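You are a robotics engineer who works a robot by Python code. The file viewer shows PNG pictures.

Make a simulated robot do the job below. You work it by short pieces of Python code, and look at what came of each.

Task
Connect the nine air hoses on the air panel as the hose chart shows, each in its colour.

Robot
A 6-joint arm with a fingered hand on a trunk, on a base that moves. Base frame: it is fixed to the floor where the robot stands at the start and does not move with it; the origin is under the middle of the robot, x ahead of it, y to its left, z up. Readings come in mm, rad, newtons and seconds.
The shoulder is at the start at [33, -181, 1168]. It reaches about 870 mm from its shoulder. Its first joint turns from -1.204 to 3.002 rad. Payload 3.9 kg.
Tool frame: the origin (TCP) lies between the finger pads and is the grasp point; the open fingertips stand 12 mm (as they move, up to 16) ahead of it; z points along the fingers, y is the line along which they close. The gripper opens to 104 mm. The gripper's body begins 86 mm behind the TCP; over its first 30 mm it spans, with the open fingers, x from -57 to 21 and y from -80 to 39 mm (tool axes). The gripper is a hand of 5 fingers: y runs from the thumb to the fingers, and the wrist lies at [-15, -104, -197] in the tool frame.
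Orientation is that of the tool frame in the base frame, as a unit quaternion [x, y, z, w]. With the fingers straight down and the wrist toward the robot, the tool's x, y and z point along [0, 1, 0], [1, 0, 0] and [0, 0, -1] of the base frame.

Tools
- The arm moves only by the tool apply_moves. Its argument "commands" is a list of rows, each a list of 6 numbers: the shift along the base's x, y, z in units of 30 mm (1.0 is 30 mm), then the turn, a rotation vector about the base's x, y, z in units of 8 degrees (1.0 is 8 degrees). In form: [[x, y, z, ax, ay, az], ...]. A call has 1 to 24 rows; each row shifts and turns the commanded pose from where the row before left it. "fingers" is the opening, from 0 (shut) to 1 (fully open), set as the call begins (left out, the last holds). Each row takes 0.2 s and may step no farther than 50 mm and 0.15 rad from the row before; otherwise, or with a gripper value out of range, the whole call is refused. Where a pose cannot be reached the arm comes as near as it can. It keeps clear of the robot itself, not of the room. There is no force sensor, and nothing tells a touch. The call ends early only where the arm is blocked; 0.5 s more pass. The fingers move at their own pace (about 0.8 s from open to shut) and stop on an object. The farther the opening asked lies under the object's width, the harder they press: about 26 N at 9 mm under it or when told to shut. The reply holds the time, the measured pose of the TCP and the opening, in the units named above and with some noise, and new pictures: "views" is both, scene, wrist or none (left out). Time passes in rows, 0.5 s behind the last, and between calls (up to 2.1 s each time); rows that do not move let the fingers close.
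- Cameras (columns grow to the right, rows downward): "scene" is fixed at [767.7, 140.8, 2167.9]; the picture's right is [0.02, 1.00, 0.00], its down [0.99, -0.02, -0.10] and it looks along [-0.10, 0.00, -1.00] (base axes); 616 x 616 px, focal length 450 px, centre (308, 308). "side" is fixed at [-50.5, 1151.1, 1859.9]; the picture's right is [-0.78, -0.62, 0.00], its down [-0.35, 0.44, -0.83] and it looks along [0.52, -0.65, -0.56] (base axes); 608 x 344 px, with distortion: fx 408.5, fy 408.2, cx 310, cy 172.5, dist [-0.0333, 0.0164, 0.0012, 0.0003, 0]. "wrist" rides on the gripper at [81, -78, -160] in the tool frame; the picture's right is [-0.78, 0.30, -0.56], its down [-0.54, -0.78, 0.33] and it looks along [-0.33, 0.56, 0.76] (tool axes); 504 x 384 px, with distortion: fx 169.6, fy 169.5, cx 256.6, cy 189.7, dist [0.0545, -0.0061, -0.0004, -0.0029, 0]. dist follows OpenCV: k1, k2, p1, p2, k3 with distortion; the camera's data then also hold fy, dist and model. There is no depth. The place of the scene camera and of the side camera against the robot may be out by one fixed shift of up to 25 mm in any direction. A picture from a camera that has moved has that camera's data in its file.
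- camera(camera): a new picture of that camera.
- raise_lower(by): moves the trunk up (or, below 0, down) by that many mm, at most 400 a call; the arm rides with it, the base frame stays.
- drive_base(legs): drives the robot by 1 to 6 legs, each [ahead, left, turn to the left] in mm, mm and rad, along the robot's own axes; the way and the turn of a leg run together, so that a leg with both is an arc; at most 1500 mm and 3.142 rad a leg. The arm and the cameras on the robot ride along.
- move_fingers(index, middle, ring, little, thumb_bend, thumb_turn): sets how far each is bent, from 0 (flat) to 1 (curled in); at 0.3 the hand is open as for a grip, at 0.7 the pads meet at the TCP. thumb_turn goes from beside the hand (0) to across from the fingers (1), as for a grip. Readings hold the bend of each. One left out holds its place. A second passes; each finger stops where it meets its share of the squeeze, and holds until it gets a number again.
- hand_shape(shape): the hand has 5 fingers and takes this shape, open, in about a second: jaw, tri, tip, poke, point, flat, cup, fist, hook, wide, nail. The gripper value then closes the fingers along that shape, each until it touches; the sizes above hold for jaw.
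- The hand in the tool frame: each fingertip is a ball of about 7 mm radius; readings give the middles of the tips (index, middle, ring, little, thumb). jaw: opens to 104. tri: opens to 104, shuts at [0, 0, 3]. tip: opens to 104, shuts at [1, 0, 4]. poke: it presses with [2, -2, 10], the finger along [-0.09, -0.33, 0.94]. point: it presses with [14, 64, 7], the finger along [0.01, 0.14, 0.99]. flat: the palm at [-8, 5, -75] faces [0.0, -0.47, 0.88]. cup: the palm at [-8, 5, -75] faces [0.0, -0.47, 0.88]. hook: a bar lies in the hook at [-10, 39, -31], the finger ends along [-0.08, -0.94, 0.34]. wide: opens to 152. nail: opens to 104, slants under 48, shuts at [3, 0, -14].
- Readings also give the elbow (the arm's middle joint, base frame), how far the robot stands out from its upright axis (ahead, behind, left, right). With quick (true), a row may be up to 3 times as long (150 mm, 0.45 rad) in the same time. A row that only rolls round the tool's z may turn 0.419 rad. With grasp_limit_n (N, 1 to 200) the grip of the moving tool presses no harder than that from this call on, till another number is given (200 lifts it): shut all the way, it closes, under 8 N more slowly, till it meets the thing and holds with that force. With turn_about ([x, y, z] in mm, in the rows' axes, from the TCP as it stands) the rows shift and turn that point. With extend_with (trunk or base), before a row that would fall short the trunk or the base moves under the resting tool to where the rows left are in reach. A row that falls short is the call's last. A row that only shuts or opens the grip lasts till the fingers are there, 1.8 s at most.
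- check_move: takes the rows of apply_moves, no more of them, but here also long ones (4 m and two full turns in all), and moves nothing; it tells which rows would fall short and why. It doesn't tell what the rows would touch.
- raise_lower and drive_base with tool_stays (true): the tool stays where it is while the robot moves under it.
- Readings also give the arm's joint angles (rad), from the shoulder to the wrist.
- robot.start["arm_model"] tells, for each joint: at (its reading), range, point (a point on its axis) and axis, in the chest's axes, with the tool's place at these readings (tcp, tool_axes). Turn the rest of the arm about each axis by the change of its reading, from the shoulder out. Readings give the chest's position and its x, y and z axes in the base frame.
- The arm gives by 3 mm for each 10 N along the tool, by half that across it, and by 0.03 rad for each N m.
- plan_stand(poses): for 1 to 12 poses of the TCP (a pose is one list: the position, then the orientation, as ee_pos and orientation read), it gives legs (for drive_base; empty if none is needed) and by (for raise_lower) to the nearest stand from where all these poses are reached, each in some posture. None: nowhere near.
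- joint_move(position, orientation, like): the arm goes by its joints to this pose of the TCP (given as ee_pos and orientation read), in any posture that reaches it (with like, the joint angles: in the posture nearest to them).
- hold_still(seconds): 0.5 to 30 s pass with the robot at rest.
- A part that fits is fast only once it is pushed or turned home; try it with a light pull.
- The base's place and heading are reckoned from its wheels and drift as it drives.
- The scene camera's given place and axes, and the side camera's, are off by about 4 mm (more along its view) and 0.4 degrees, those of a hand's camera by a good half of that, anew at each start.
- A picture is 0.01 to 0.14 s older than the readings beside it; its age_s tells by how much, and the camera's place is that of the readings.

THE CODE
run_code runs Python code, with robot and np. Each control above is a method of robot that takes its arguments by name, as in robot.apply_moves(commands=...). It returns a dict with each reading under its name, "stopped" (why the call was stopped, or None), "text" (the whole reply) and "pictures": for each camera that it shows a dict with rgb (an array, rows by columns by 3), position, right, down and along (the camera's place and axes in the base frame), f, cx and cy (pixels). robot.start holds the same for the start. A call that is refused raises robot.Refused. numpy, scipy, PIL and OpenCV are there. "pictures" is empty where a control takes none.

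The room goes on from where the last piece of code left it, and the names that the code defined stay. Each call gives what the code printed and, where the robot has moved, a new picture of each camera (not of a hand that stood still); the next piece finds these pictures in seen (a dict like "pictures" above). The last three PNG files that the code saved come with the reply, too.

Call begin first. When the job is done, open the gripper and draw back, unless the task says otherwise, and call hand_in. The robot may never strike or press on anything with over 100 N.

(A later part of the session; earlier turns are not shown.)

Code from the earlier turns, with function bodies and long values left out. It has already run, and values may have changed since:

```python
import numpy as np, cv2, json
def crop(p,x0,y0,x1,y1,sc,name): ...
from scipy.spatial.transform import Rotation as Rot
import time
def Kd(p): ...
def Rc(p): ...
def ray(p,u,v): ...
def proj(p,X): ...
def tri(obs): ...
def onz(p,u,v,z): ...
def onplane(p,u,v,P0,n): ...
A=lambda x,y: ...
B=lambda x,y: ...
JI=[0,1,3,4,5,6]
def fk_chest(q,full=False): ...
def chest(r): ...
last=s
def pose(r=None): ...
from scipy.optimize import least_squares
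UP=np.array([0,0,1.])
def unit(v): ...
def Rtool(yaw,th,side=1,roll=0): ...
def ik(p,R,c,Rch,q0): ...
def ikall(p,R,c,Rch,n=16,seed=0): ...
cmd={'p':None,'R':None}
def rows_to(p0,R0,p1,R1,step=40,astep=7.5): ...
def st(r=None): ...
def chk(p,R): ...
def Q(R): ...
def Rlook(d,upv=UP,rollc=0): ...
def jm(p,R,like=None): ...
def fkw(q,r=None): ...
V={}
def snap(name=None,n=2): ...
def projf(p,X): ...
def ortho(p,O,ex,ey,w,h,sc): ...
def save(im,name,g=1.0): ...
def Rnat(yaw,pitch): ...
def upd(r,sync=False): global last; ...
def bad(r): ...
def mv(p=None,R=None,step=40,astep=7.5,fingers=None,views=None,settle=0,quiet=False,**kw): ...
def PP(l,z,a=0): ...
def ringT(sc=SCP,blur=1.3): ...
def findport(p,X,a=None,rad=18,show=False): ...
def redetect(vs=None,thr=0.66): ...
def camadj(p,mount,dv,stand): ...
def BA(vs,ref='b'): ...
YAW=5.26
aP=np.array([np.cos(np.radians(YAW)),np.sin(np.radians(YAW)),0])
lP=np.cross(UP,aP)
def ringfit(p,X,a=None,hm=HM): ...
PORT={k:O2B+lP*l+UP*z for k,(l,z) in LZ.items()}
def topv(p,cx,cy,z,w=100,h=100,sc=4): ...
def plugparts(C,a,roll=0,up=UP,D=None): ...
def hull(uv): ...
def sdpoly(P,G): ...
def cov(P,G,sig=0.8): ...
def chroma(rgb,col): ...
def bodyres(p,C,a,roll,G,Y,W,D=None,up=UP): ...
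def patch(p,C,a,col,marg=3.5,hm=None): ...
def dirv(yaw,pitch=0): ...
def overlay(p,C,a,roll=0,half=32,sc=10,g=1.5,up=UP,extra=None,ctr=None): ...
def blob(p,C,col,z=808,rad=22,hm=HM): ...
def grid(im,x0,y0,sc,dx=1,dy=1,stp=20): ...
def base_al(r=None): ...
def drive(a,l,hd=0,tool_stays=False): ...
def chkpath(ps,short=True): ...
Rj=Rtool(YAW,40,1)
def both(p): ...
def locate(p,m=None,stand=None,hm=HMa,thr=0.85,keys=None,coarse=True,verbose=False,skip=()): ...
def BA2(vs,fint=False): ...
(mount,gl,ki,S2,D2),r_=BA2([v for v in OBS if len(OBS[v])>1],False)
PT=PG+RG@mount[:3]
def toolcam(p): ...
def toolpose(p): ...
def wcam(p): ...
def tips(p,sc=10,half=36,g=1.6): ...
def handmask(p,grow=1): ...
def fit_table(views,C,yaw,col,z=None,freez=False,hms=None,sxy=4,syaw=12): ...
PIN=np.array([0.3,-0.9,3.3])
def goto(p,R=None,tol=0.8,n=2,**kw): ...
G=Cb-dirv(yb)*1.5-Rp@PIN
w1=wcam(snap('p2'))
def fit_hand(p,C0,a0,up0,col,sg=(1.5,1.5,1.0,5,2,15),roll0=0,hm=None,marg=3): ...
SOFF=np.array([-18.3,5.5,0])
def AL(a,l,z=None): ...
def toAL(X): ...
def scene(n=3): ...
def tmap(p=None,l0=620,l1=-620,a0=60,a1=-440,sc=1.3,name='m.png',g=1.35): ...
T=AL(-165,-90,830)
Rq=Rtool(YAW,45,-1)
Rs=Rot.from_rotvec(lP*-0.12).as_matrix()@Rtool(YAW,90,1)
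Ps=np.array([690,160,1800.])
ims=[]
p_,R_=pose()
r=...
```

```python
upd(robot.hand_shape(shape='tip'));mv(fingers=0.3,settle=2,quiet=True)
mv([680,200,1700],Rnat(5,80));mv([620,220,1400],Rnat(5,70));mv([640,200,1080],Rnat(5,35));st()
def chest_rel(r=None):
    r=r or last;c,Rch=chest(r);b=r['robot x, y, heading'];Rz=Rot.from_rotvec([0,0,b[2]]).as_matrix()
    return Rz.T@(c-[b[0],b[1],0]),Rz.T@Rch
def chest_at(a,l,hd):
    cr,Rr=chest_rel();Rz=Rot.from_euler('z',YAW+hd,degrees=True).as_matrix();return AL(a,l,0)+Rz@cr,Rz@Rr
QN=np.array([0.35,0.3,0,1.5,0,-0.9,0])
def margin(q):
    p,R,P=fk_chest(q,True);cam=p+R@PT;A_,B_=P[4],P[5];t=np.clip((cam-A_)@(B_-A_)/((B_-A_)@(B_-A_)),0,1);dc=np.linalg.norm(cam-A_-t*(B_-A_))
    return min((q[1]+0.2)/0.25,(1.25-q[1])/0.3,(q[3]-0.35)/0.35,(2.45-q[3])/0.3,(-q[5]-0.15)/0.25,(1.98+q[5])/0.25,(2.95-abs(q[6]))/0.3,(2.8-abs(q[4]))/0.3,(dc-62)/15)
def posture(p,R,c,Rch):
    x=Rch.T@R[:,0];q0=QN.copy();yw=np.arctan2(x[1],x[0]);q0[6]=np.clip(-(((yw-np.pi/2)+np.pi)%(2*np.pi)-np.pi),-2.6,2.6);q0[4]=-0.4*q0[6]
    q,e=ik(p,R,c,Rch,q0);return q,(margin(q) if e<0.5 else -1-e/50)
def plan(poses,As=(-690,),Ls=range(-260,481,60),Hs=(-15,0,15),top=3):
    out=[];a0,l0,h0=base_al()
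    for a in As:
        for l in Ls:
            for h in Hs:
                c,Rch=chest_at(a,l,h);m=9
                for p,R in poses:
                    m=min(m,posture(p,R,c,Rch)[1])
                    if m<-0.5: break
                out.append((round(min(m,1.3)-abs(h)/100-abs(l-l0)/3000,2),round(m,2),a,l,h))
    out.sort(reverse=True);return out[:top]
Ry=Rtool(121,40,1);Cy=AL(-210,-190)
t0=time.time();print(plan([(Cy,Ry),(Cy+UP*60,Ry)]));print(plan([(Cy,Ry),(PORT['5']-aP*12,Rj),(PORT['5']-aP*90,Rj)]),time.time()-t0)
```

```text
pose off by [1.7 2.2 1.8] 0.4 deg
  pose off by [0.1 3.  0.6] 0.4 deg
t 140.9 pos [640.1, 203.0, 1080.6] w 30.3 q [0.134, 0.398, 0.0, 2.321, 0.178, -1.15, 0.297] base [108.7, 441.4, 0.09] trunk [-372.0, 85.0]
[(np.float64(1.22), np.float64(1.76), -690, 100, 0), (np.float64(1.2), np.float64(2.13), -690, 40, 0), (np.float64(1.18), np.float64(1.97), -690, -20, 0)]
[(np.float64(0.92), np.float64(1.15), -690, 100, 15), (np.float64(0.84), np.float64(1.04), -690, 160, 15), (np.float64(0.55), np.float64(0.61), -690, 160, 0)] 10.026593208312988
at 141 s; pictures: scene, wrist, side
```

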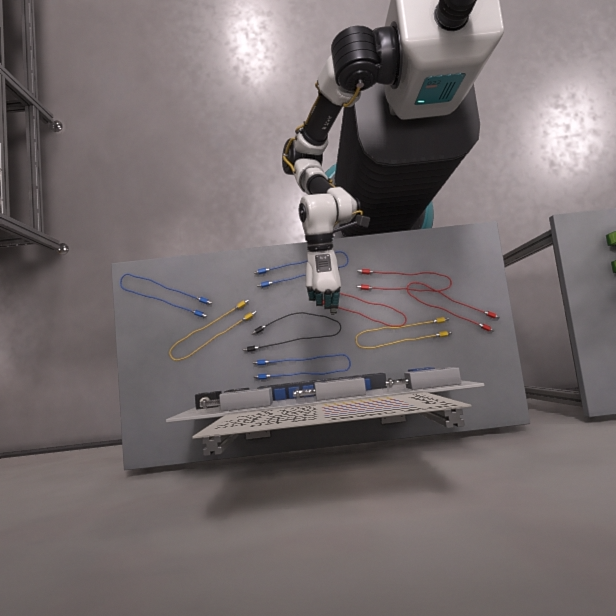

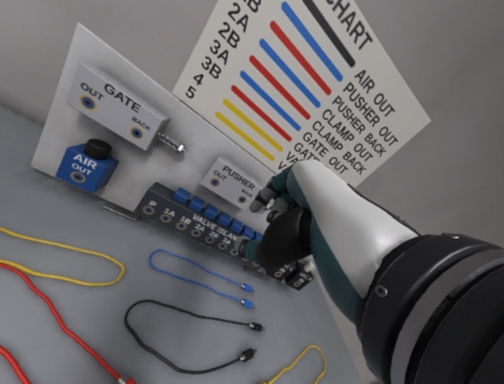

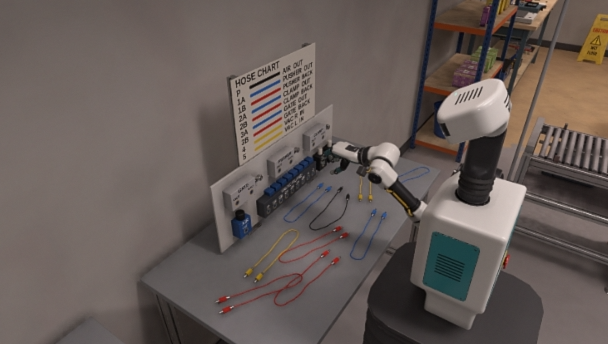

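```python
STAND=S2['c'].copy();C0W=np.array([820,140,0.])
def RzS(): return Rot.from_rotvec([0,0,STAND[2]]).as_matrix()
def o2w(X): return RzS()@(np.array(X,float)-C0W)+C0W+[STAND[0],STAND[1],0]
def w2o(X): return RzS().T@(np.array(X,float)-C0W-[STAND[0],STAND[1],0])+C0W
Z6=np.zeros(6);FILLED=set()
def pnp(p,o,stand=None,sp=(3,3,1.0,.002,.002,.004),sig=0.15):
    """camera pose in the panel's world from ring observations o; correction about the TCP"""
    w=camadj(wcam(p),Z6,Z6,STAND if stand is None else stand);t=o2w(toolpose(p)[0]);ks=list(o);P=np.array([PORT[k] for k in ks]);U=np.array([o[k] for k in ks]);sp=np.array(sp)
    def cam(d):
        x=d*sp;Rr=Rot.from_rotvec(x[3:]).as_matrix();q=dict(w);q['position']=t+Rr@(w['position']-t)+x[:3];q['right'],q['down'],q['along']=(Rr@Rc(w)).T;return q
    if not ks: return w,np.zeros(6),np.zeros((0,2)),np.diag(sp**2)
    r=least_squares(lambda d:np.r_[((projf(cam(d),P)-U)/sig).ravel(),d],np.zeros(6),loss='soft_l1')
    cv=np.linalg.inv(r.jac.T@r.jac)*np.outer(sp,sp)
    return cam(r.x),r.x*sp,projf(cam(r.x),P)-U,cv
def rings(p,coarse=True,thr=0.87,skip=()):
    return locate(wcam(p),m=Z6,stand=STAND,hm=handmask(p,2),coarse=coarse,thr=thr,skip=set(skip)|FILLED)
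def restand(p=None):
    global STAND
    p=p or snap()
    for it in range(2):
        o=rings(p,coarse=(it==0))
        if len(o)<3: print('few rings',list(o));return
        q,x,res,cv=pnp(p,o,sp=(10,10,1,.002,.002,.02));t=o2w(toolpose(p)[0])
        Rr=Rot.from_rotvec([0,0,x[5]]).as_matrix();new0=t+Rr@(o2w(C0W)-t)+x[:3]
        STAND=np.array([new0[0]-C0W[0],new0[1]-C0W[1],STAND[2]+x[5]])
    print('stand',np.array2string(STAND,precision=4),'rings',len(o),'rms',res.std().round(2),'dz',x[2].round(1))
drive(-690,130,15);mv(AL(-190,-40,960),Rnat(20,35),settle=2);restand()
Cy=w2o(AL(-210,-190));goto(Cy+UP*45,Ry);st();p=snap('y0');w=wcam(p)
Cy,yy,ry,e=fit_table([w],blob(w,Cy,'y',hm=handmask(p)),121,'y');print(Cy,yy,ry,e)
save(overlay(w,Cy,dirv(yy),np.radians(ry),half=40,sc=10),'a.png')
```

```text
base a,l,hd [-689.4  125.5   14.7]
  pose off by [ 3.1 -1.  -1.4] 0.2 deg
stand [-5.6953  0.679   0.0043] rings 11 rms 0.07 dz 0.4
SHORT: row 5 (row 5: the arm can't take that pose from this posture; short by 6.0 mm and 0.035 rad)
t 147.2 pos [643.3, 30.5, 894.1] w 30.3 q [-0.606, 1.381, 0.0, 1.976, 1.197, -0.11, 0.424] base [128.1, 239.5, 0.349] trunk [-372.0, 85.0]
[637.4  -32.69 806.  ] 120.46463944116574 -5.890672729462901 1.165816904011121
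at 147 s; pictures: scene, wrist, side, a.png
```

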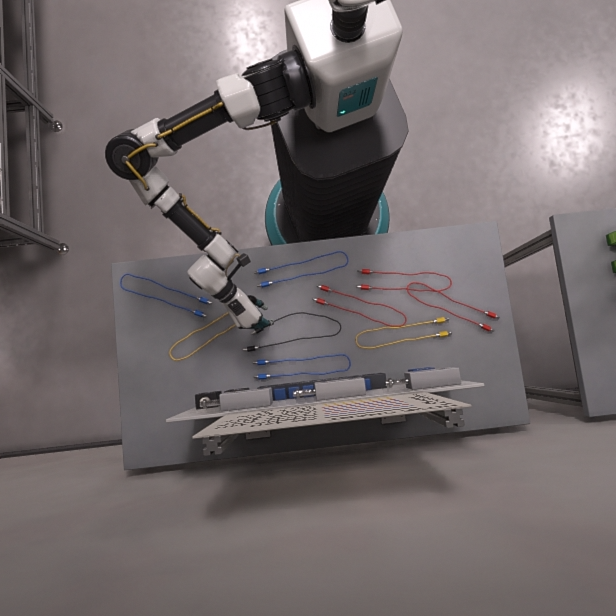

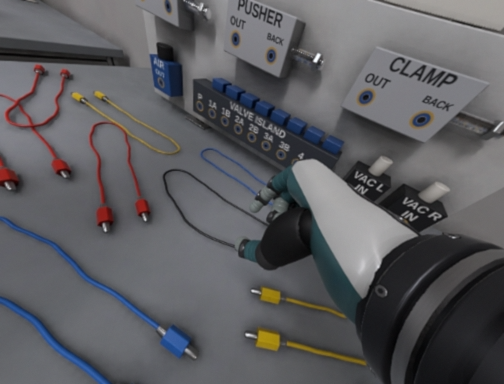

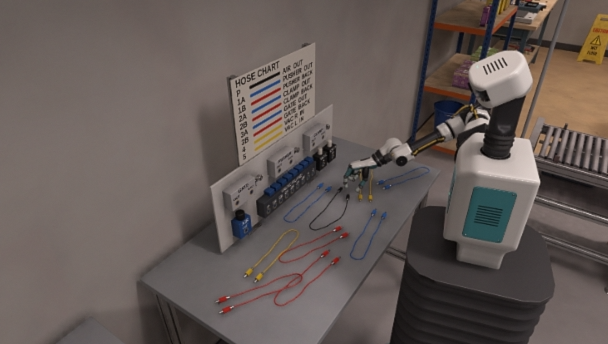

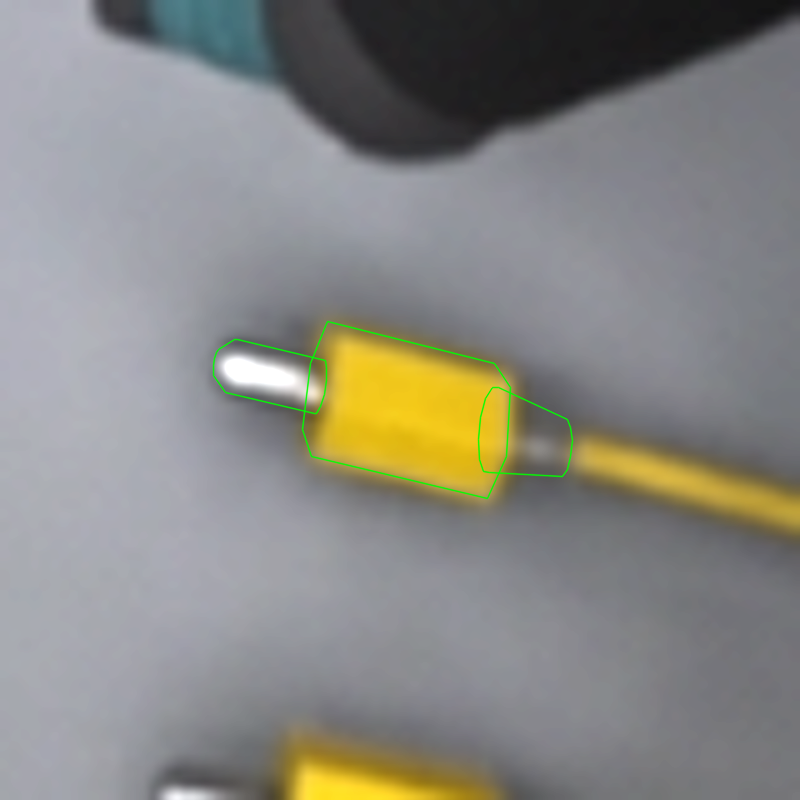

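```python
c,Rch=chest(last);print(c,chest_at(*base_al())[0])
for z in (0,45,90): print(posture(Cy+UP*z,Ry,c,Rch))
for st_ in ((-690,100,15),(-690,100,0),(-690,40,0),(-690,-20,0),(-750,0,0)):
    c,Rch=chest_at(*st_);print(st_,posture(Cy,Ry,c,Rch),posture(Cy+UP*60,Ry,c,Rch)[1])
```

```text
[ 108.8  226.5 1268.2] [ 108.8  226.5 1268.2]
(array([ 0.05,  0.92,  0.  ,  1.21,  1.87, -1.15, -0.53]), np.float64(1.0955994553887658))
(array([-0.04,  1.06,  0.  ,  1.37,  1.98, -1.08, -0.44]), np.float64(0.6498632067703862))
(array([-0.13,  1.22,  0.  ,  1.47,  2.13, -1.  , -0.4 ]), np.float64(0.11289688711716503))
(-690, 100, 15) (array([ 0.01,  0.91,  0.  ,  1.31,  1.84, -1.1 , -0.46]), np.float64(1.1436812623806656)) 0.5203505289757548
(-690, 100, 0) (array([ 0.45,  0.51,  0.  ,  1.11,  1.36, -1.43, -0.49]), np.float64(1.7499220902841397)) 2.0615000927354306
(-690, 40, 0) (array([ 0.37,  0.42,  0.  ,  1.3 ,  1.27, -1.39, -0.36]), np.float64(2.1950656066626246)) 2.1432061623365
(-690, -20, 0) (array([ 0.32,  0.29,  0.  ,  1.41,  1.13, -1.38, -0.27]), np.float64(1.9767293791799867)) 2.086871952681709
(-750, 0, 0) (array([ 0.59,  0.28,  0.  ,  1.01,  1.12, -1.37, -0.43]), np.float64(1.8934776888154694)) 2.0366353238192985
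at 147 s; pictures: none, as the robot has not moved
```

```python
def simpath(ps,stand=None,q0=None,p0=None,verbose=False):
    c,Rch=chest(last) if stand is None else chest_at(*stand)
    if q0 is None:
        q=np.array(last['joint angles']);p,R=fk_chest(q);p=c+Rch@p;R=Rch@R
    else:
        q=np.array(q0);p,R=fk_chest(q);p=c+Rch@p;R=Rch@R
    ms=[]
    for p1,R1 in ps:
        rv=Rot.from_matrix(R1@R.T).as_rotvec();n=int(max(1,np.linalg.norm(p1-p)/40,np.linalg.norm(rv)/0.2))+1;m=9
        for i in range(1,n+1):
            qn,e=ik(p+(p1-p)*i/n,Rot.from_rotvec(rv*i/n).as_matrix()@R,c,Rch,q)
            m=min(m,margin(qn) if e<0.5 else -1-e/50);q=qn
        ms.append(round(float(m),2));p,R=np.array(p1,float),R1
        if verbose: print(q[JI])
    return ms,q
print(simpath([(AL(-170,-20,960),Rnat(15,30))],verbose=True))
r=mv(AL(-170,-20,960),Rnat(15,30));st()
drive(-690,20,0);st()
mv(AL(-170,-140,960),Rnat(10,25),settle=2);restand()
Cy=w2o(AL(-210,-190));print(simpath([(Cy+UP*45,Ry),(Cy,Ry)],verbose=True))
```

```text
[-0.13  0.17  2.24 -0.05 -0.94  0.23]
([0.44], array([-0.13,  0.17,  0.  ,  2.24, -0.05, -0.94,  0.23]))
t 149.0 pos [657.5, 141.7, 960.3] w 30.3 q [-0.124, 0.161, 0.0, 2.255, -0.058, -0.96, 0.225] base [128.1, 239.6, 0.349] trunk [-372.0, 85.0]
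base a,l,hd [-688.8   18.7   -0.2]
t 151.1 pos [622.9, -96.2, 960.5] w 30.3 q [-0.124, 0.157, 0.0, 2.255, -0.056, -0.962, 0.222] base [138.5, 133.1, 0.088] trunk [-372.0, 85.0]
SHORT: row 2 (row 2: the arm would meet the robot's body; short by 30.0 mm and 0.052 rad)
stand [-3.7592  0.3452  0.0067] rings 12 rms 0.07 dz 0.8
[ 0.34  0.41  1.48  1.24 -1.43 -0.2 ]
[ 0.36  0.37  1.33  1.22 -1.39 -0.33]
([0.84, 2.27], array([ 0.36,  0.37,  0.  ,  1.33,  1.22, -1.39, -0.33]))
at 152 s; pictures: scene, wrist, side
```

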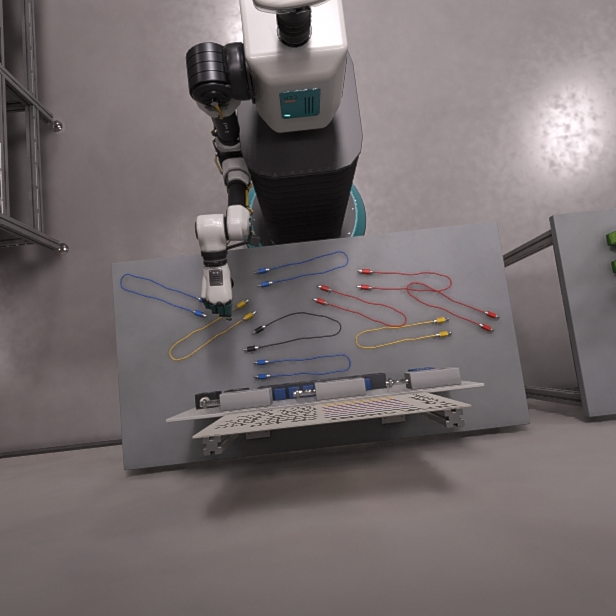

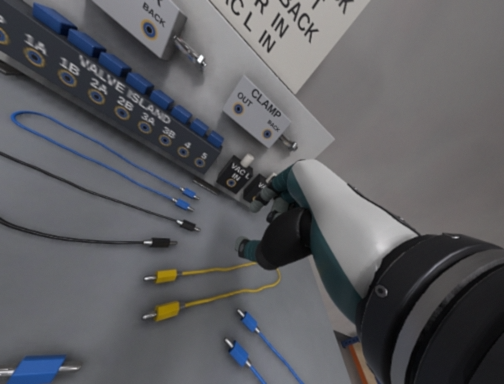

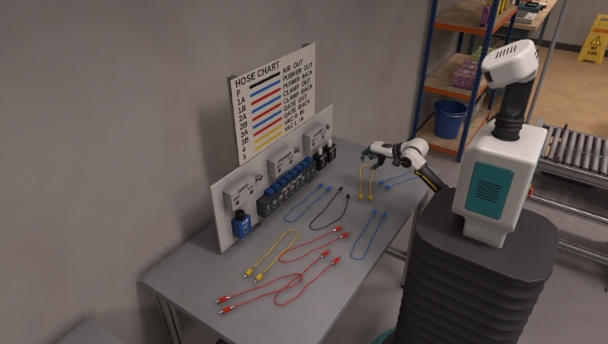

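```python
print(last['joint angles'],last['elbow'])
goto(Cy+UP*45,Ry);st();p=snap('y0');w=wcam(p)
Cy,yy,ry,e=fit_table([w],blob(w,Cy,'y',hm=handmask(p)),121,'y');print(Cy,yy,ry,e)
Ry=Rtool(yy,40,1);G=Cy-dirv(yy)*1.0-Ry@PIN
goto(np.r_[G[:2],818],Ry);p=snap('y1');w1=wcam(p)
print(fit_table([w1],Cy,yy,'y'));print(fit_table([w,w1],Cy,yy,'y',freez=True))
for z in (813,811,810,809,808):
    r=mv(np.r_[G[:2],z],settle=1,quiet=True);t,Rm=toolpose(snap(n=1))
    print(z,t,'dz',round(t[2]-z,1),r['fingertips'][0],r['fingertips'][4],np.degrees(Rot.from_matrix(Rm@Ry.T).as_rotvec()))
p=snap('y2');save(overlay(wcam(p),Cy,dirv(yy),0,half=40,sc=12,g=1.6),'a.png')
```

```text
[-0.04, 0.016, 0.0, 2.229, -0.045, -1.03, 0.052] [181.2, -52.1, 937.1]
t 156.5 pos [637.1, -30.8, 849.9] w 30.3 q [0.333, 0.41, 0.0, 1.506, 1.232, -1.438, -0.183] base [138.5, 133.2, 0.088] trunk [-372.0, 85.0]
Traceback (most recent call last):
  File "code47", line 4, in <module>
    Cy,yy,ry,e=fit_table([w],blob(w,Cy,'y',hm=handmask(p)),121,'y');print(Cy,yy,ry,e)
               ~~~~~~~~~^^^^^^^^^^^^^^^^^^^^^^^^^^^^^^^^^^^^^^^^^^^
  File "code34", line 13, in fit_table
    x0=np.r_[C[0],C[1],z,yaw,0];sg=np.array([sxy,sxy,3 if freez else 0.01,syaw,6]);x=x0.copy()
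             ~^^^
TypeError: 'NoneType' object is not subscriptable
at 157 s; pictures: scene, wrist, side
```

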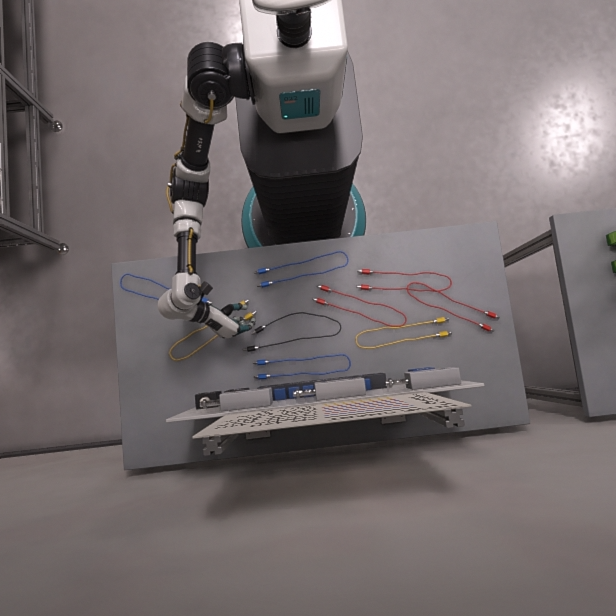

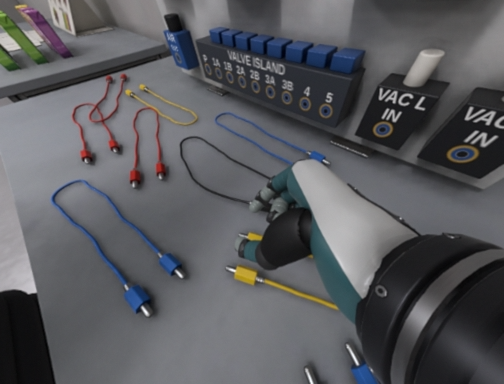

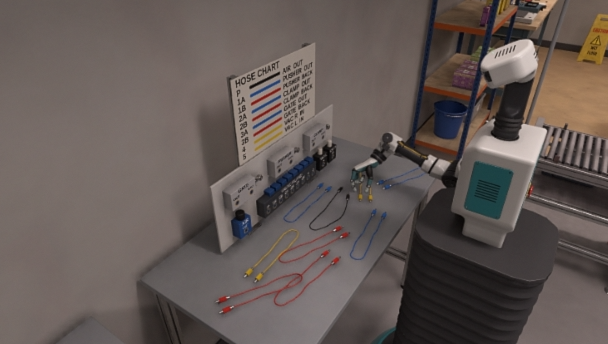

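```python
goto(Cy+UP*35-dirv(121)*45,Ry);st();p=snap('y0');w=wcam(p)
Cy,yy,ry,e=fit_table([w],blob(w,Cy,'y',hm=handmask(p)),121,'y');print(Cy,yy,ry,e)
Ry=Rtool(yy,40,1);G=Cy-dirv(yy)*1.0-Ry@PIN
mv(np.r_[G[:2],835],Ry);goto(np.r_[G[:2],818],Ry);p=snap('y1');w1=wcam(p)
print(fit_table([w1],Cy,yy,'y'));print(fit_table([w,w1],Cy,yy,'y',freez=True))
for z in (813,811,810,809,808):
    r=mv(np.r_[G[:2],z],settle=1,quiet=True);t,Rm=toolpose(snap(n=1))
    print(z,t,'dz',round(t[2]-z,1),r['fingertips'][0],r['fingertips'][4],np.degrees(Rot.from_matrix(Rm@Ry.T).as_rotvec()))
p=snap('y2');save(overlay(wcam(p),Cy,dirv(yy),0,half=40,sc=12,g=1.6),'a.png')
```

```text
t 158.7 pos [660.0, -69.3, 841.9] w 30.3 q [0.438, 0.45, 0.0, 1.293, 1.278, -1.449, -0.316] base [138.5, 133.2, 0.088] trunk [-372.0, 85.0]
[636.79 -33.59 806.  ] 120.53151981027132 -9.017065117885975 1.2920870866325103
  pose off by [-1.8 -2.5  0. ] 0.4 deg
(array([636.44, -33.48, 806.  ]), np.float64(120.73736088726285), np.float64(-8.212811862333261), 1.565567333602726)
(array([636.84, -32.76, 804.4 ]), np.float64(120.68505795631081), np.float64(-8.742407947851529), 1.447730325424362)
813 [638.26 -37.14 812.29] dz -0.7 [0.4, 22.0, 4.4] [-0.3, -23.6, 3.1] [ 0.08 -0.02  0.17]
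811 [638.86 -37.18 810.77] dz -0.2 [0.4, 22.0, 4.4] [1.4, -23.7, 2.1] [0.07 0.02 0.14]
810 [638.96 -36.7  810.48] dz 0.5 [0.4, 18.4, 4.2] [0.5, -19.2, 3.5] [ 0.12 -0.05  0.15]
809 [639.15 -36.93 811.95] dz 2.9 [0.7, 23.5, 3.8] [0.8, -23.7, 2.8] [ 0.13 -0.08  0.16]
808 [639.78 -36.81 811.8 ] dz 3.8 [1.0, 23.2, 3.8] [0.8, -25.4, 2.6] [ 0.26 -0.13  0.07]
at 165 s; pictures: scene, wrist, side, a.png
```

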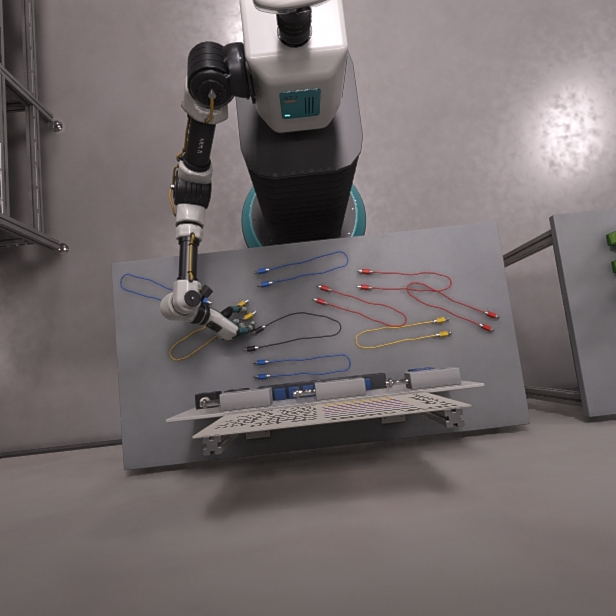

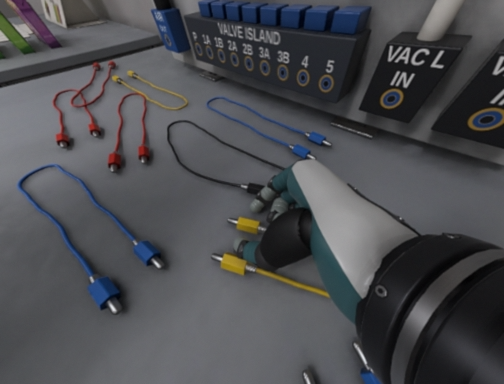

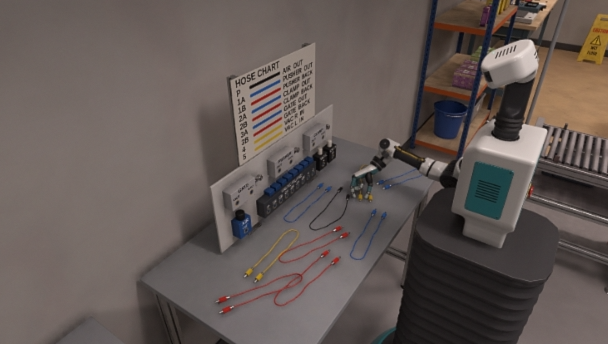

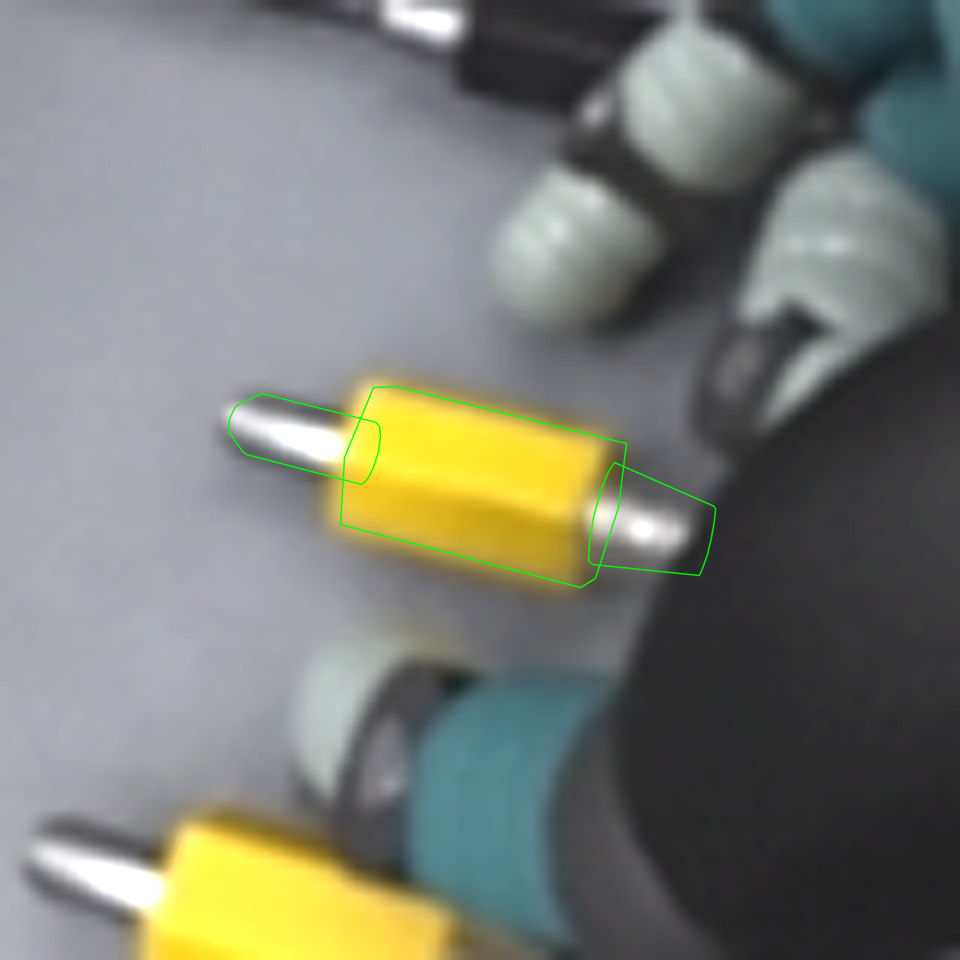

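```python
def rd(tag=''):
    r=last;print(tag,'t',r['time_s'],'w',r['width'],'pos',r['ee_pos'],r['fingertips'][0],r['fingertips'][4])
def strip(vs,name='a.png',half=30,sc=8,g=1.6,ctr=(246,222)):
    ims=[overlay(toolcam(V[v]),np.zeros(3),None,half=half,sc=sc,g=g,ctr=ctr) for v in vs]
    while len(ims)%3 and len(ims)>3: ims.append(ims[0]*0)
    save(np.vstack([np.hstack(ims[i:i+3]) for i in range(0,len(ims),3)]),name)
mv(np.r_[G[:2]+dirv(yy)[:2]*1.5,809.5],settle=1,quiet=True);rd()
mv(fingers=0,settle=5,quiet=True,grasp_limit_n=5);rd('shut');snap('y3')
mv(settle=5,quiet=True);rd('shut');snap('y4')
mv(cmd['p']+[0,0,12],step=4,settle=1,quiet=True);rd('up');snap('y5')
upd(robot.hold_still(seconds=5));rd('5s');snap('y6')
upd(robot.hold_still(seconds=15));rd('20s');snap('y7')
strip(['y2','y3','y4','y5','y6','y7'])
```

```text
t 165.5 w 28.5 pos [639.9, -37.3, 813.0] [-0.3, 23.0, 5.1] [-0.4, -23.8, 2.6]
shut t 167.3 w 9.0 pos [638.9, -36.7, 811.7] [1.0, 9.8, 4.1] [1.7, -15.1, 2.8]
shut t 168.6 w 9.0 pos [638.8, -36.7, 811.7] [1.0, 9.8, 4.1] [1.7, -15.1, 2.8]
up t 169.9 w 7.2 pos [639.2, -35.6, 820.3] [0.9, 10.0, 4.6] [1.7, -14.9, 2.7]
5s t 174.9 w 4.8 pos [639.3, -35.7, 820.2] [1.4, 6.2, 4.1] [2.2, -12.6, 2.8]
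20s t 190.0 w 0.3 pos [638.9, -37.6, 822.4] [1.3, 3.2, 3.8] [0.8, -7.9, 2.8]
at 190 s; pictures: scene, wrist, side, a.png
```

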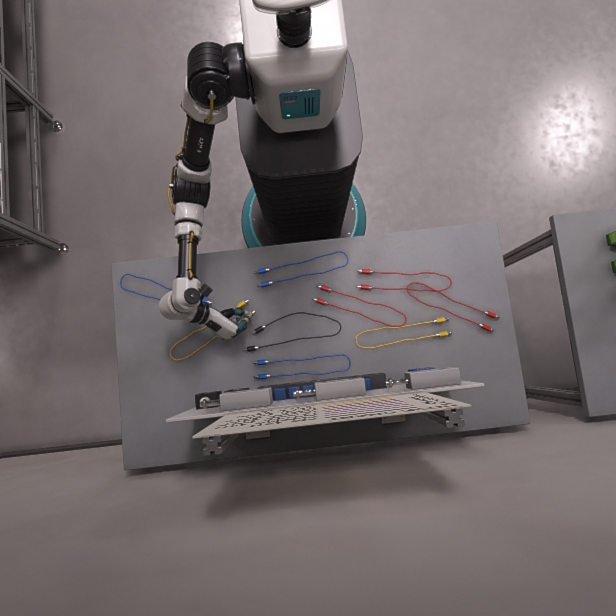

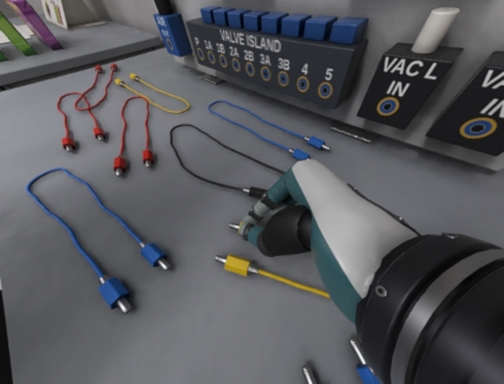

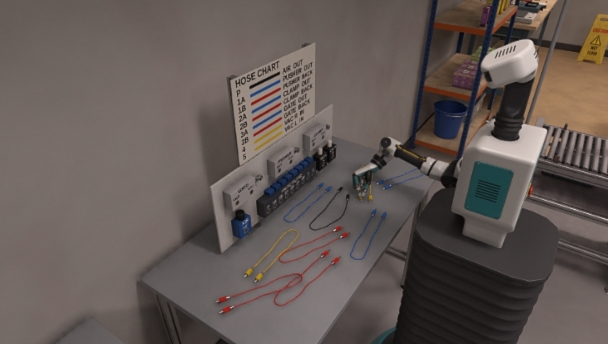

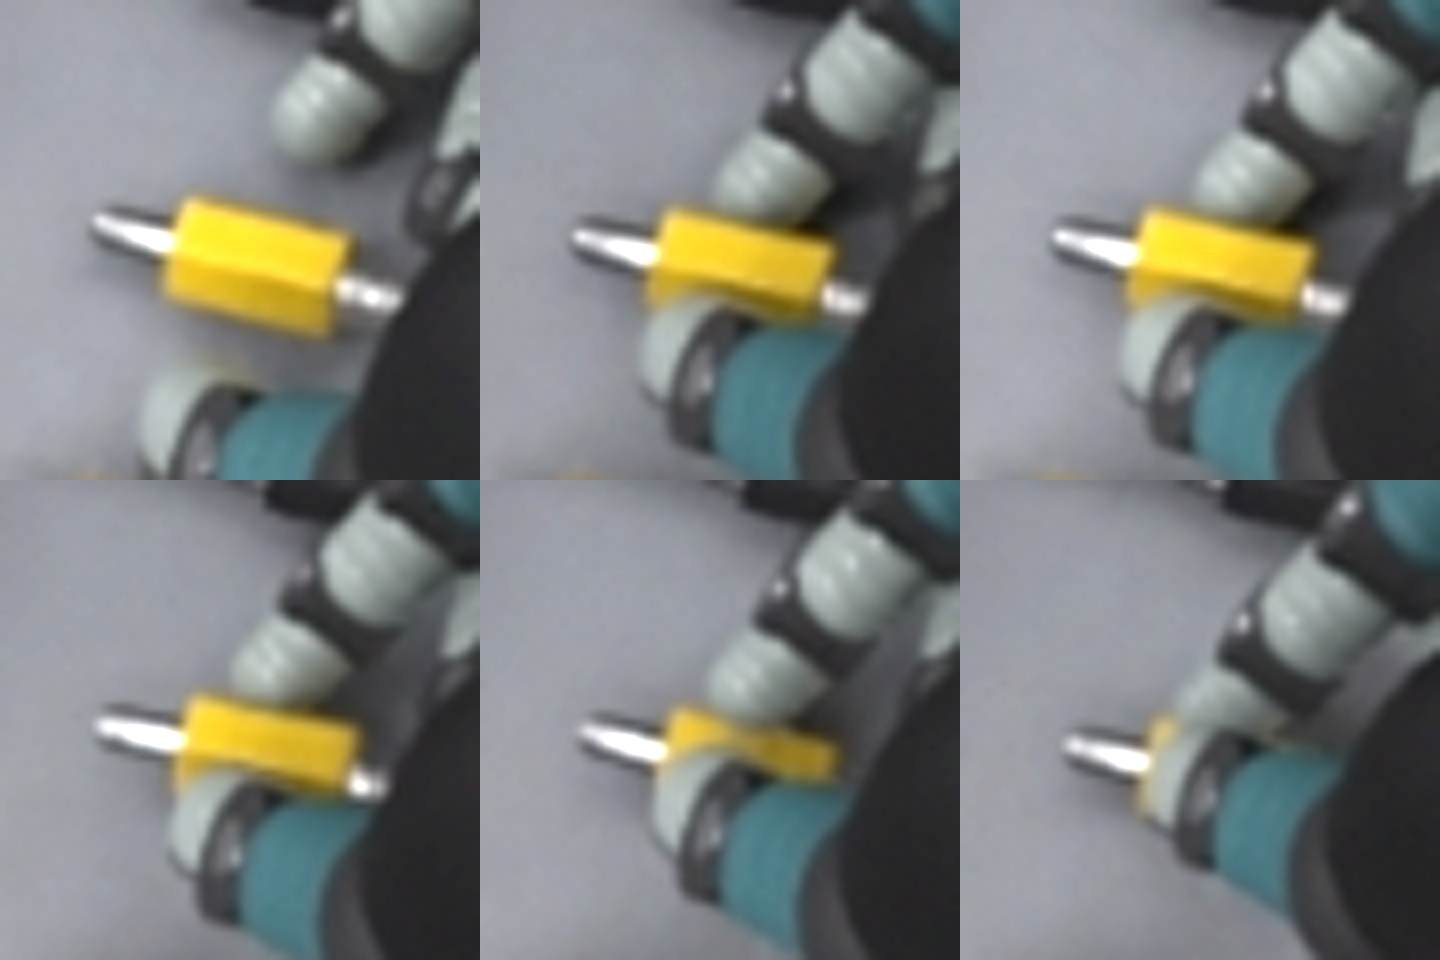

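```python
def hoverfit(C,yaw,col,th=40,back=45,up=35,show=True,fingers=None,R=None,name='h'):
    R=Rtool(yaw,th,1) if R is None else R
    r=mv(np.array(C)+UP*up-dirv(yaw)*back,R,fingers=fingers,settle=2,quiet=True)
    if bad(r): raise RuntimeError('short')
    p=snap(name);w=wcam(p);b=blob(w,np.array(C),col,hm=handmask(p))
    if b is None: raise RuntimeError('no blob')
    C,y,ro,e=fit_table([w],b,yaw,col);print('plug',C,toAL(o2w(C)),'yaw',round(y,1),'roll',round(ro,1),'e',round(e,2))
    if show: save(overlay(w,C,dirv(y),np.radians(ro),half=36,sc=8),'h.png')
    return C,y
ZP=805.3
mv(cmd['p']+UP*20,fingers=0.28,grasp_limit_n=3)
Cy,yy=hoverfit(Cy,yy,'y')
Ry=Rtool(yy,40,1);G=Cy-Ry@PIN
mv(np.r_[G[:2],835],Ry);goto(np.r_[G[:2],816],Ry);mv(np.r_[G[:2],811.5],settle=1,quiet=True);rd()
mv(fingers=0,settle=5,quiet=True,grasp_limit_n=3);rd('shut');snap('y3')
T=w2o(AL(-245,-85));Ry2=Rtool(100,40,1);G2=T-Ry2@PIN
print(simpath([(np.r_[G2[:2],813],Ry2)]))
mv(cmd['p']+UP*2,quiet=True);mv(np.r_[G2[:2],813.5],Ry2,step=15,settle=1,quiet=True);rd('drag');snap('y4')
mv(fingers=0.28,settle=3,quiet=True);snap('y5');strip(['y3','y4','y5'])
mv(cmd['p']+UP*25)
Cy,yy=hoverfit(T,100,'y')
tmap()
```

```text
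pose off by [-0.8 -2.5 -2.1] 0.1 deg
plug [634.68 -34.33 805.3 ] [-212.71 -194.14  805.3 ] yaw 121.6 roll -9.0 e 1.24
 t 195.0 w 29.3 pos [638.0, -36.4, 812.0] [-0.3, 22.1, 3.8] [-0.3, -23.2, 2.7]
shut t 196.5 w 10.4 pos [637.5, -36.5, 811.7] [0.9, 10.4, 4.0] [0.9, -16.5, 3.1]
([1.11], array([ 0.02,  0.08,  0.  ,  1.84,  0.72, -1.17,  0.13]))
drag t 199.6 w 7.2 pos [595.9, 68.1, 813.3] [0.7, 9.9, 5.5] [2.0, -14.4, 2.5]
plug [592.98  69.94 805.3 ] [-245.39  -86.7   805.3 ] yaw 122.0 roll -13.2 e 1.15
at 203 s; pictures: scene, wrist, side, a.png, h.png, m.png
```

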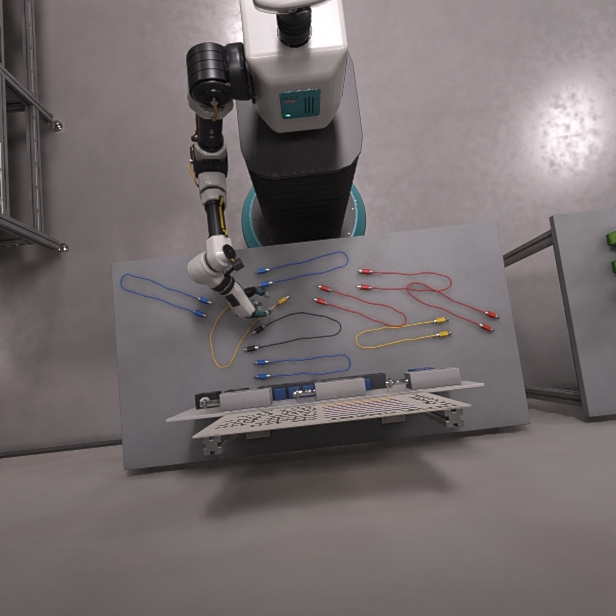

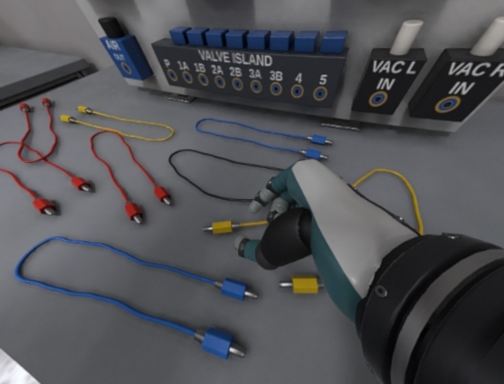

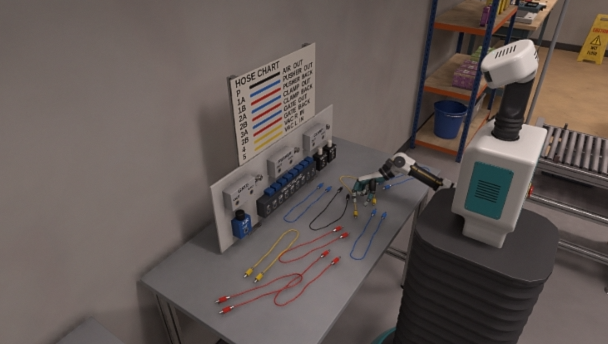

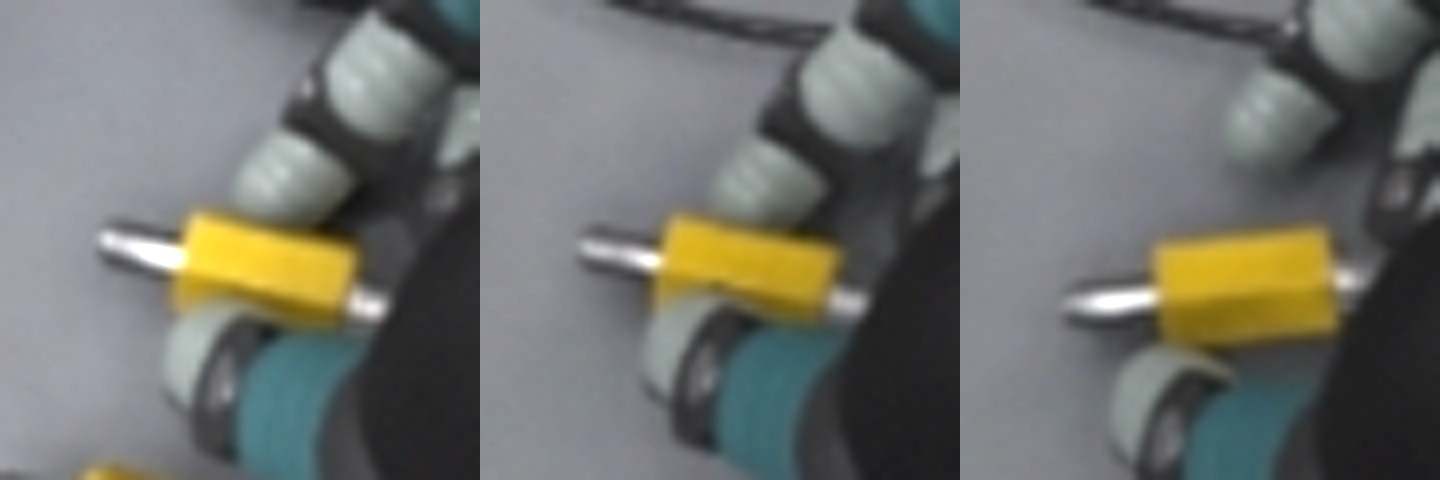

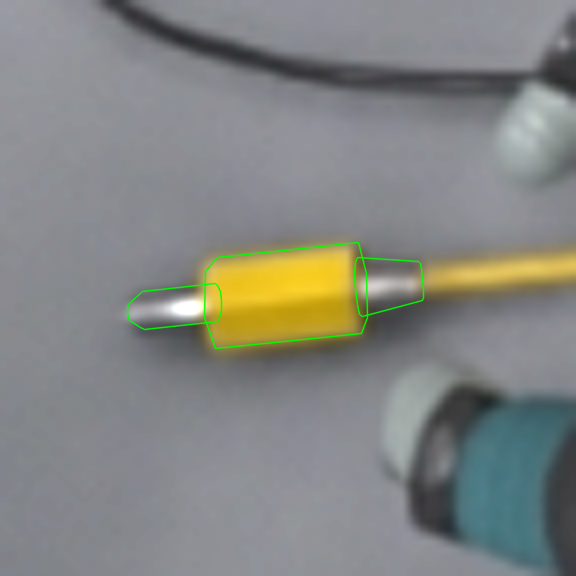

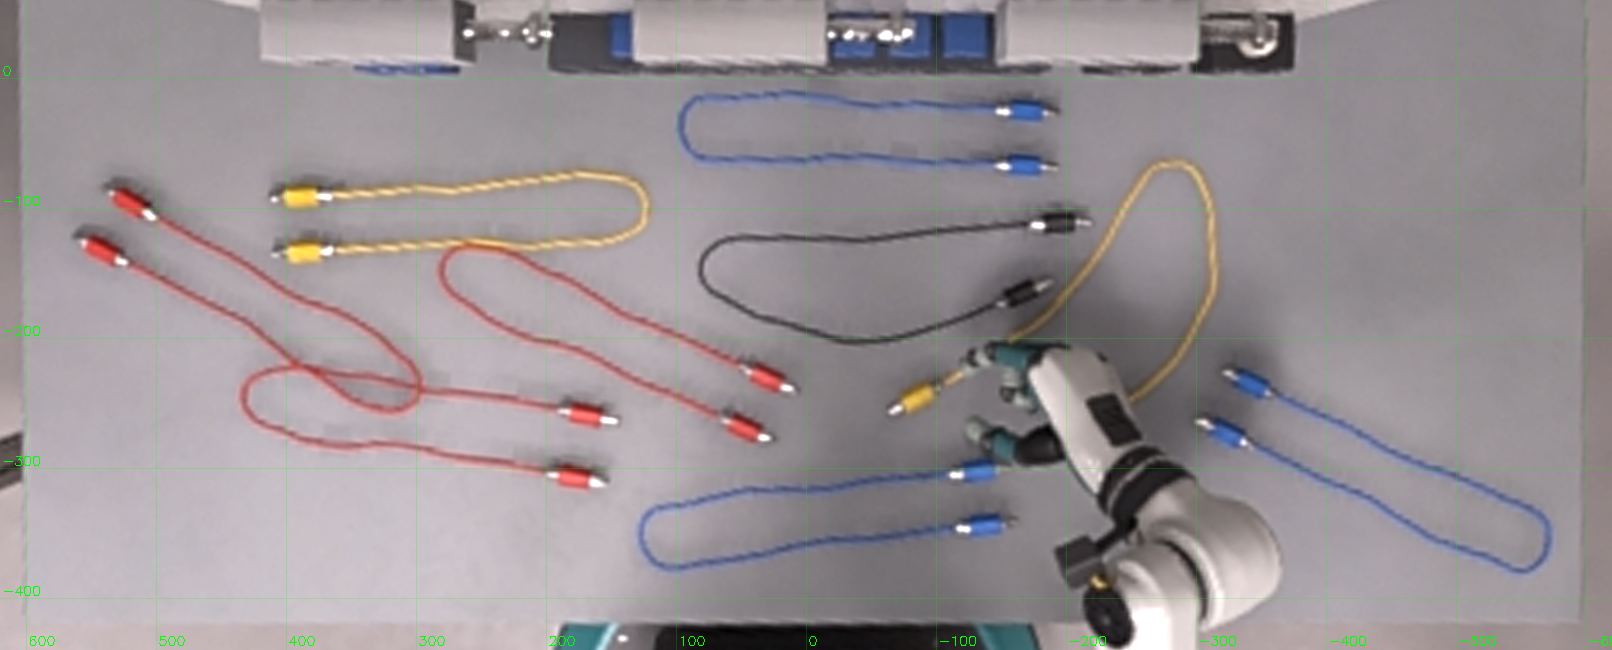

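```python
PINN=np.array([2.2,-0.3,-14.5])
def nailtest(C,y,th,force,zt,roll=0,tag='n',hold=(5,15)):
    R=Rtool(y,th,1,roll);G=C-R@PINN;dz=-(R@PINN)[2]
    print(simpath([(np.r_[G[:2],840+dz],R),(np.r_[G[:2],808+dz],R)]))
    mv(np.r_[G[:2],840+dz],R,fingers=0.25,quiet=True);goto(np.r_[G[:2],816+dz],R)
    for z in zt:
        r=mv(np.r_[G[:2],z+dz],settle=1,quiet=True);t,Rm=toolpose(snap(n=1));print(z,'pinch z',round(t[2]-dz,1),r['fingertips'][0],r['fingertips'][4])
        if t[2]-dz-z>1.8: break
    snap(tag+'0')
    mv(fingers=0,settle=6,quiet=True,grasp_limit_n=force);rd('shut');snap(tag+'1')
    mv(cmd['p']+[0,0,16],step=8,settle=1,quiet=True);rd('up');snap(tag+'2');vs=[tag+'0',tag+'1',tag+'2']
    for i,h in enumerate(hold):
        upd(robot.hold_still(seconds=h));rd('%ds'%h);snap(tag+str(3+i));vs.append(tag+str(3+i))
    strip(vs,ctr=(252,222))
mv(cmd['p']+UP*20,quiet=True);upd(robot.hand_shape(shape='nail'));mv(fingers=0.25,settle=3,quiet=True);rd()
nailtest(Cy,yy,0,5,(811,809,807,806,805))
```

```text
t 207.0 w 26.2 pos [602.2, 26.7, 858.5] [1.8, 20.0, -14.3] [2.8, -20.6, -14.8]
([-0.33, -0.28], array([ 0.07, -0.26,  0.  ,  1.82,  0.05, -1.3 , -0.53]))
SHORT: row 5 (row 5: the arm would meet the robot's body; short by 6.0 mm and 0.087 rad)
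SHORT: row 1 (row 1: the arm would meet the robot's body; short by 12.0 mm and 0.087 rad)
SHORT: row 1 (row 1: the arm would meet the robot's body; short by 21.0 mm and 0.0 rad)
811 pinch z 849.6 [1.8, 20.0, -14.3] [2.8, -20.6, -14.8]
shut t 212.6 w 0.0 pos [597.2, 51.2, 835.3] [4.0, 3.0, -13.6] [2.6, -8.7, -15.6]
SHORT: row 2 (row 2: the arm would meet the robot's body; short by 8.0 mm and 0.0 rad)
up t 213.1 w 0.0 pos [598.6, 53.9, 842.0] [4.0, 3.0, -13.6] [2.6, -8.7, -15.6]
5s t 218.1 w 0.0 pos [598.6, 53.9, 842.0] [4.0, 3.0, -13.6] [2.6, -8.7, -15.6]
15s t 233.1 w 0.0 pos [598.6, 53.9, 842.0] [4.0, 3.0, -13.6] [2.6, -8.7, -15.6]
at 233 s; pictures: scene, wrist, side, a.png
```

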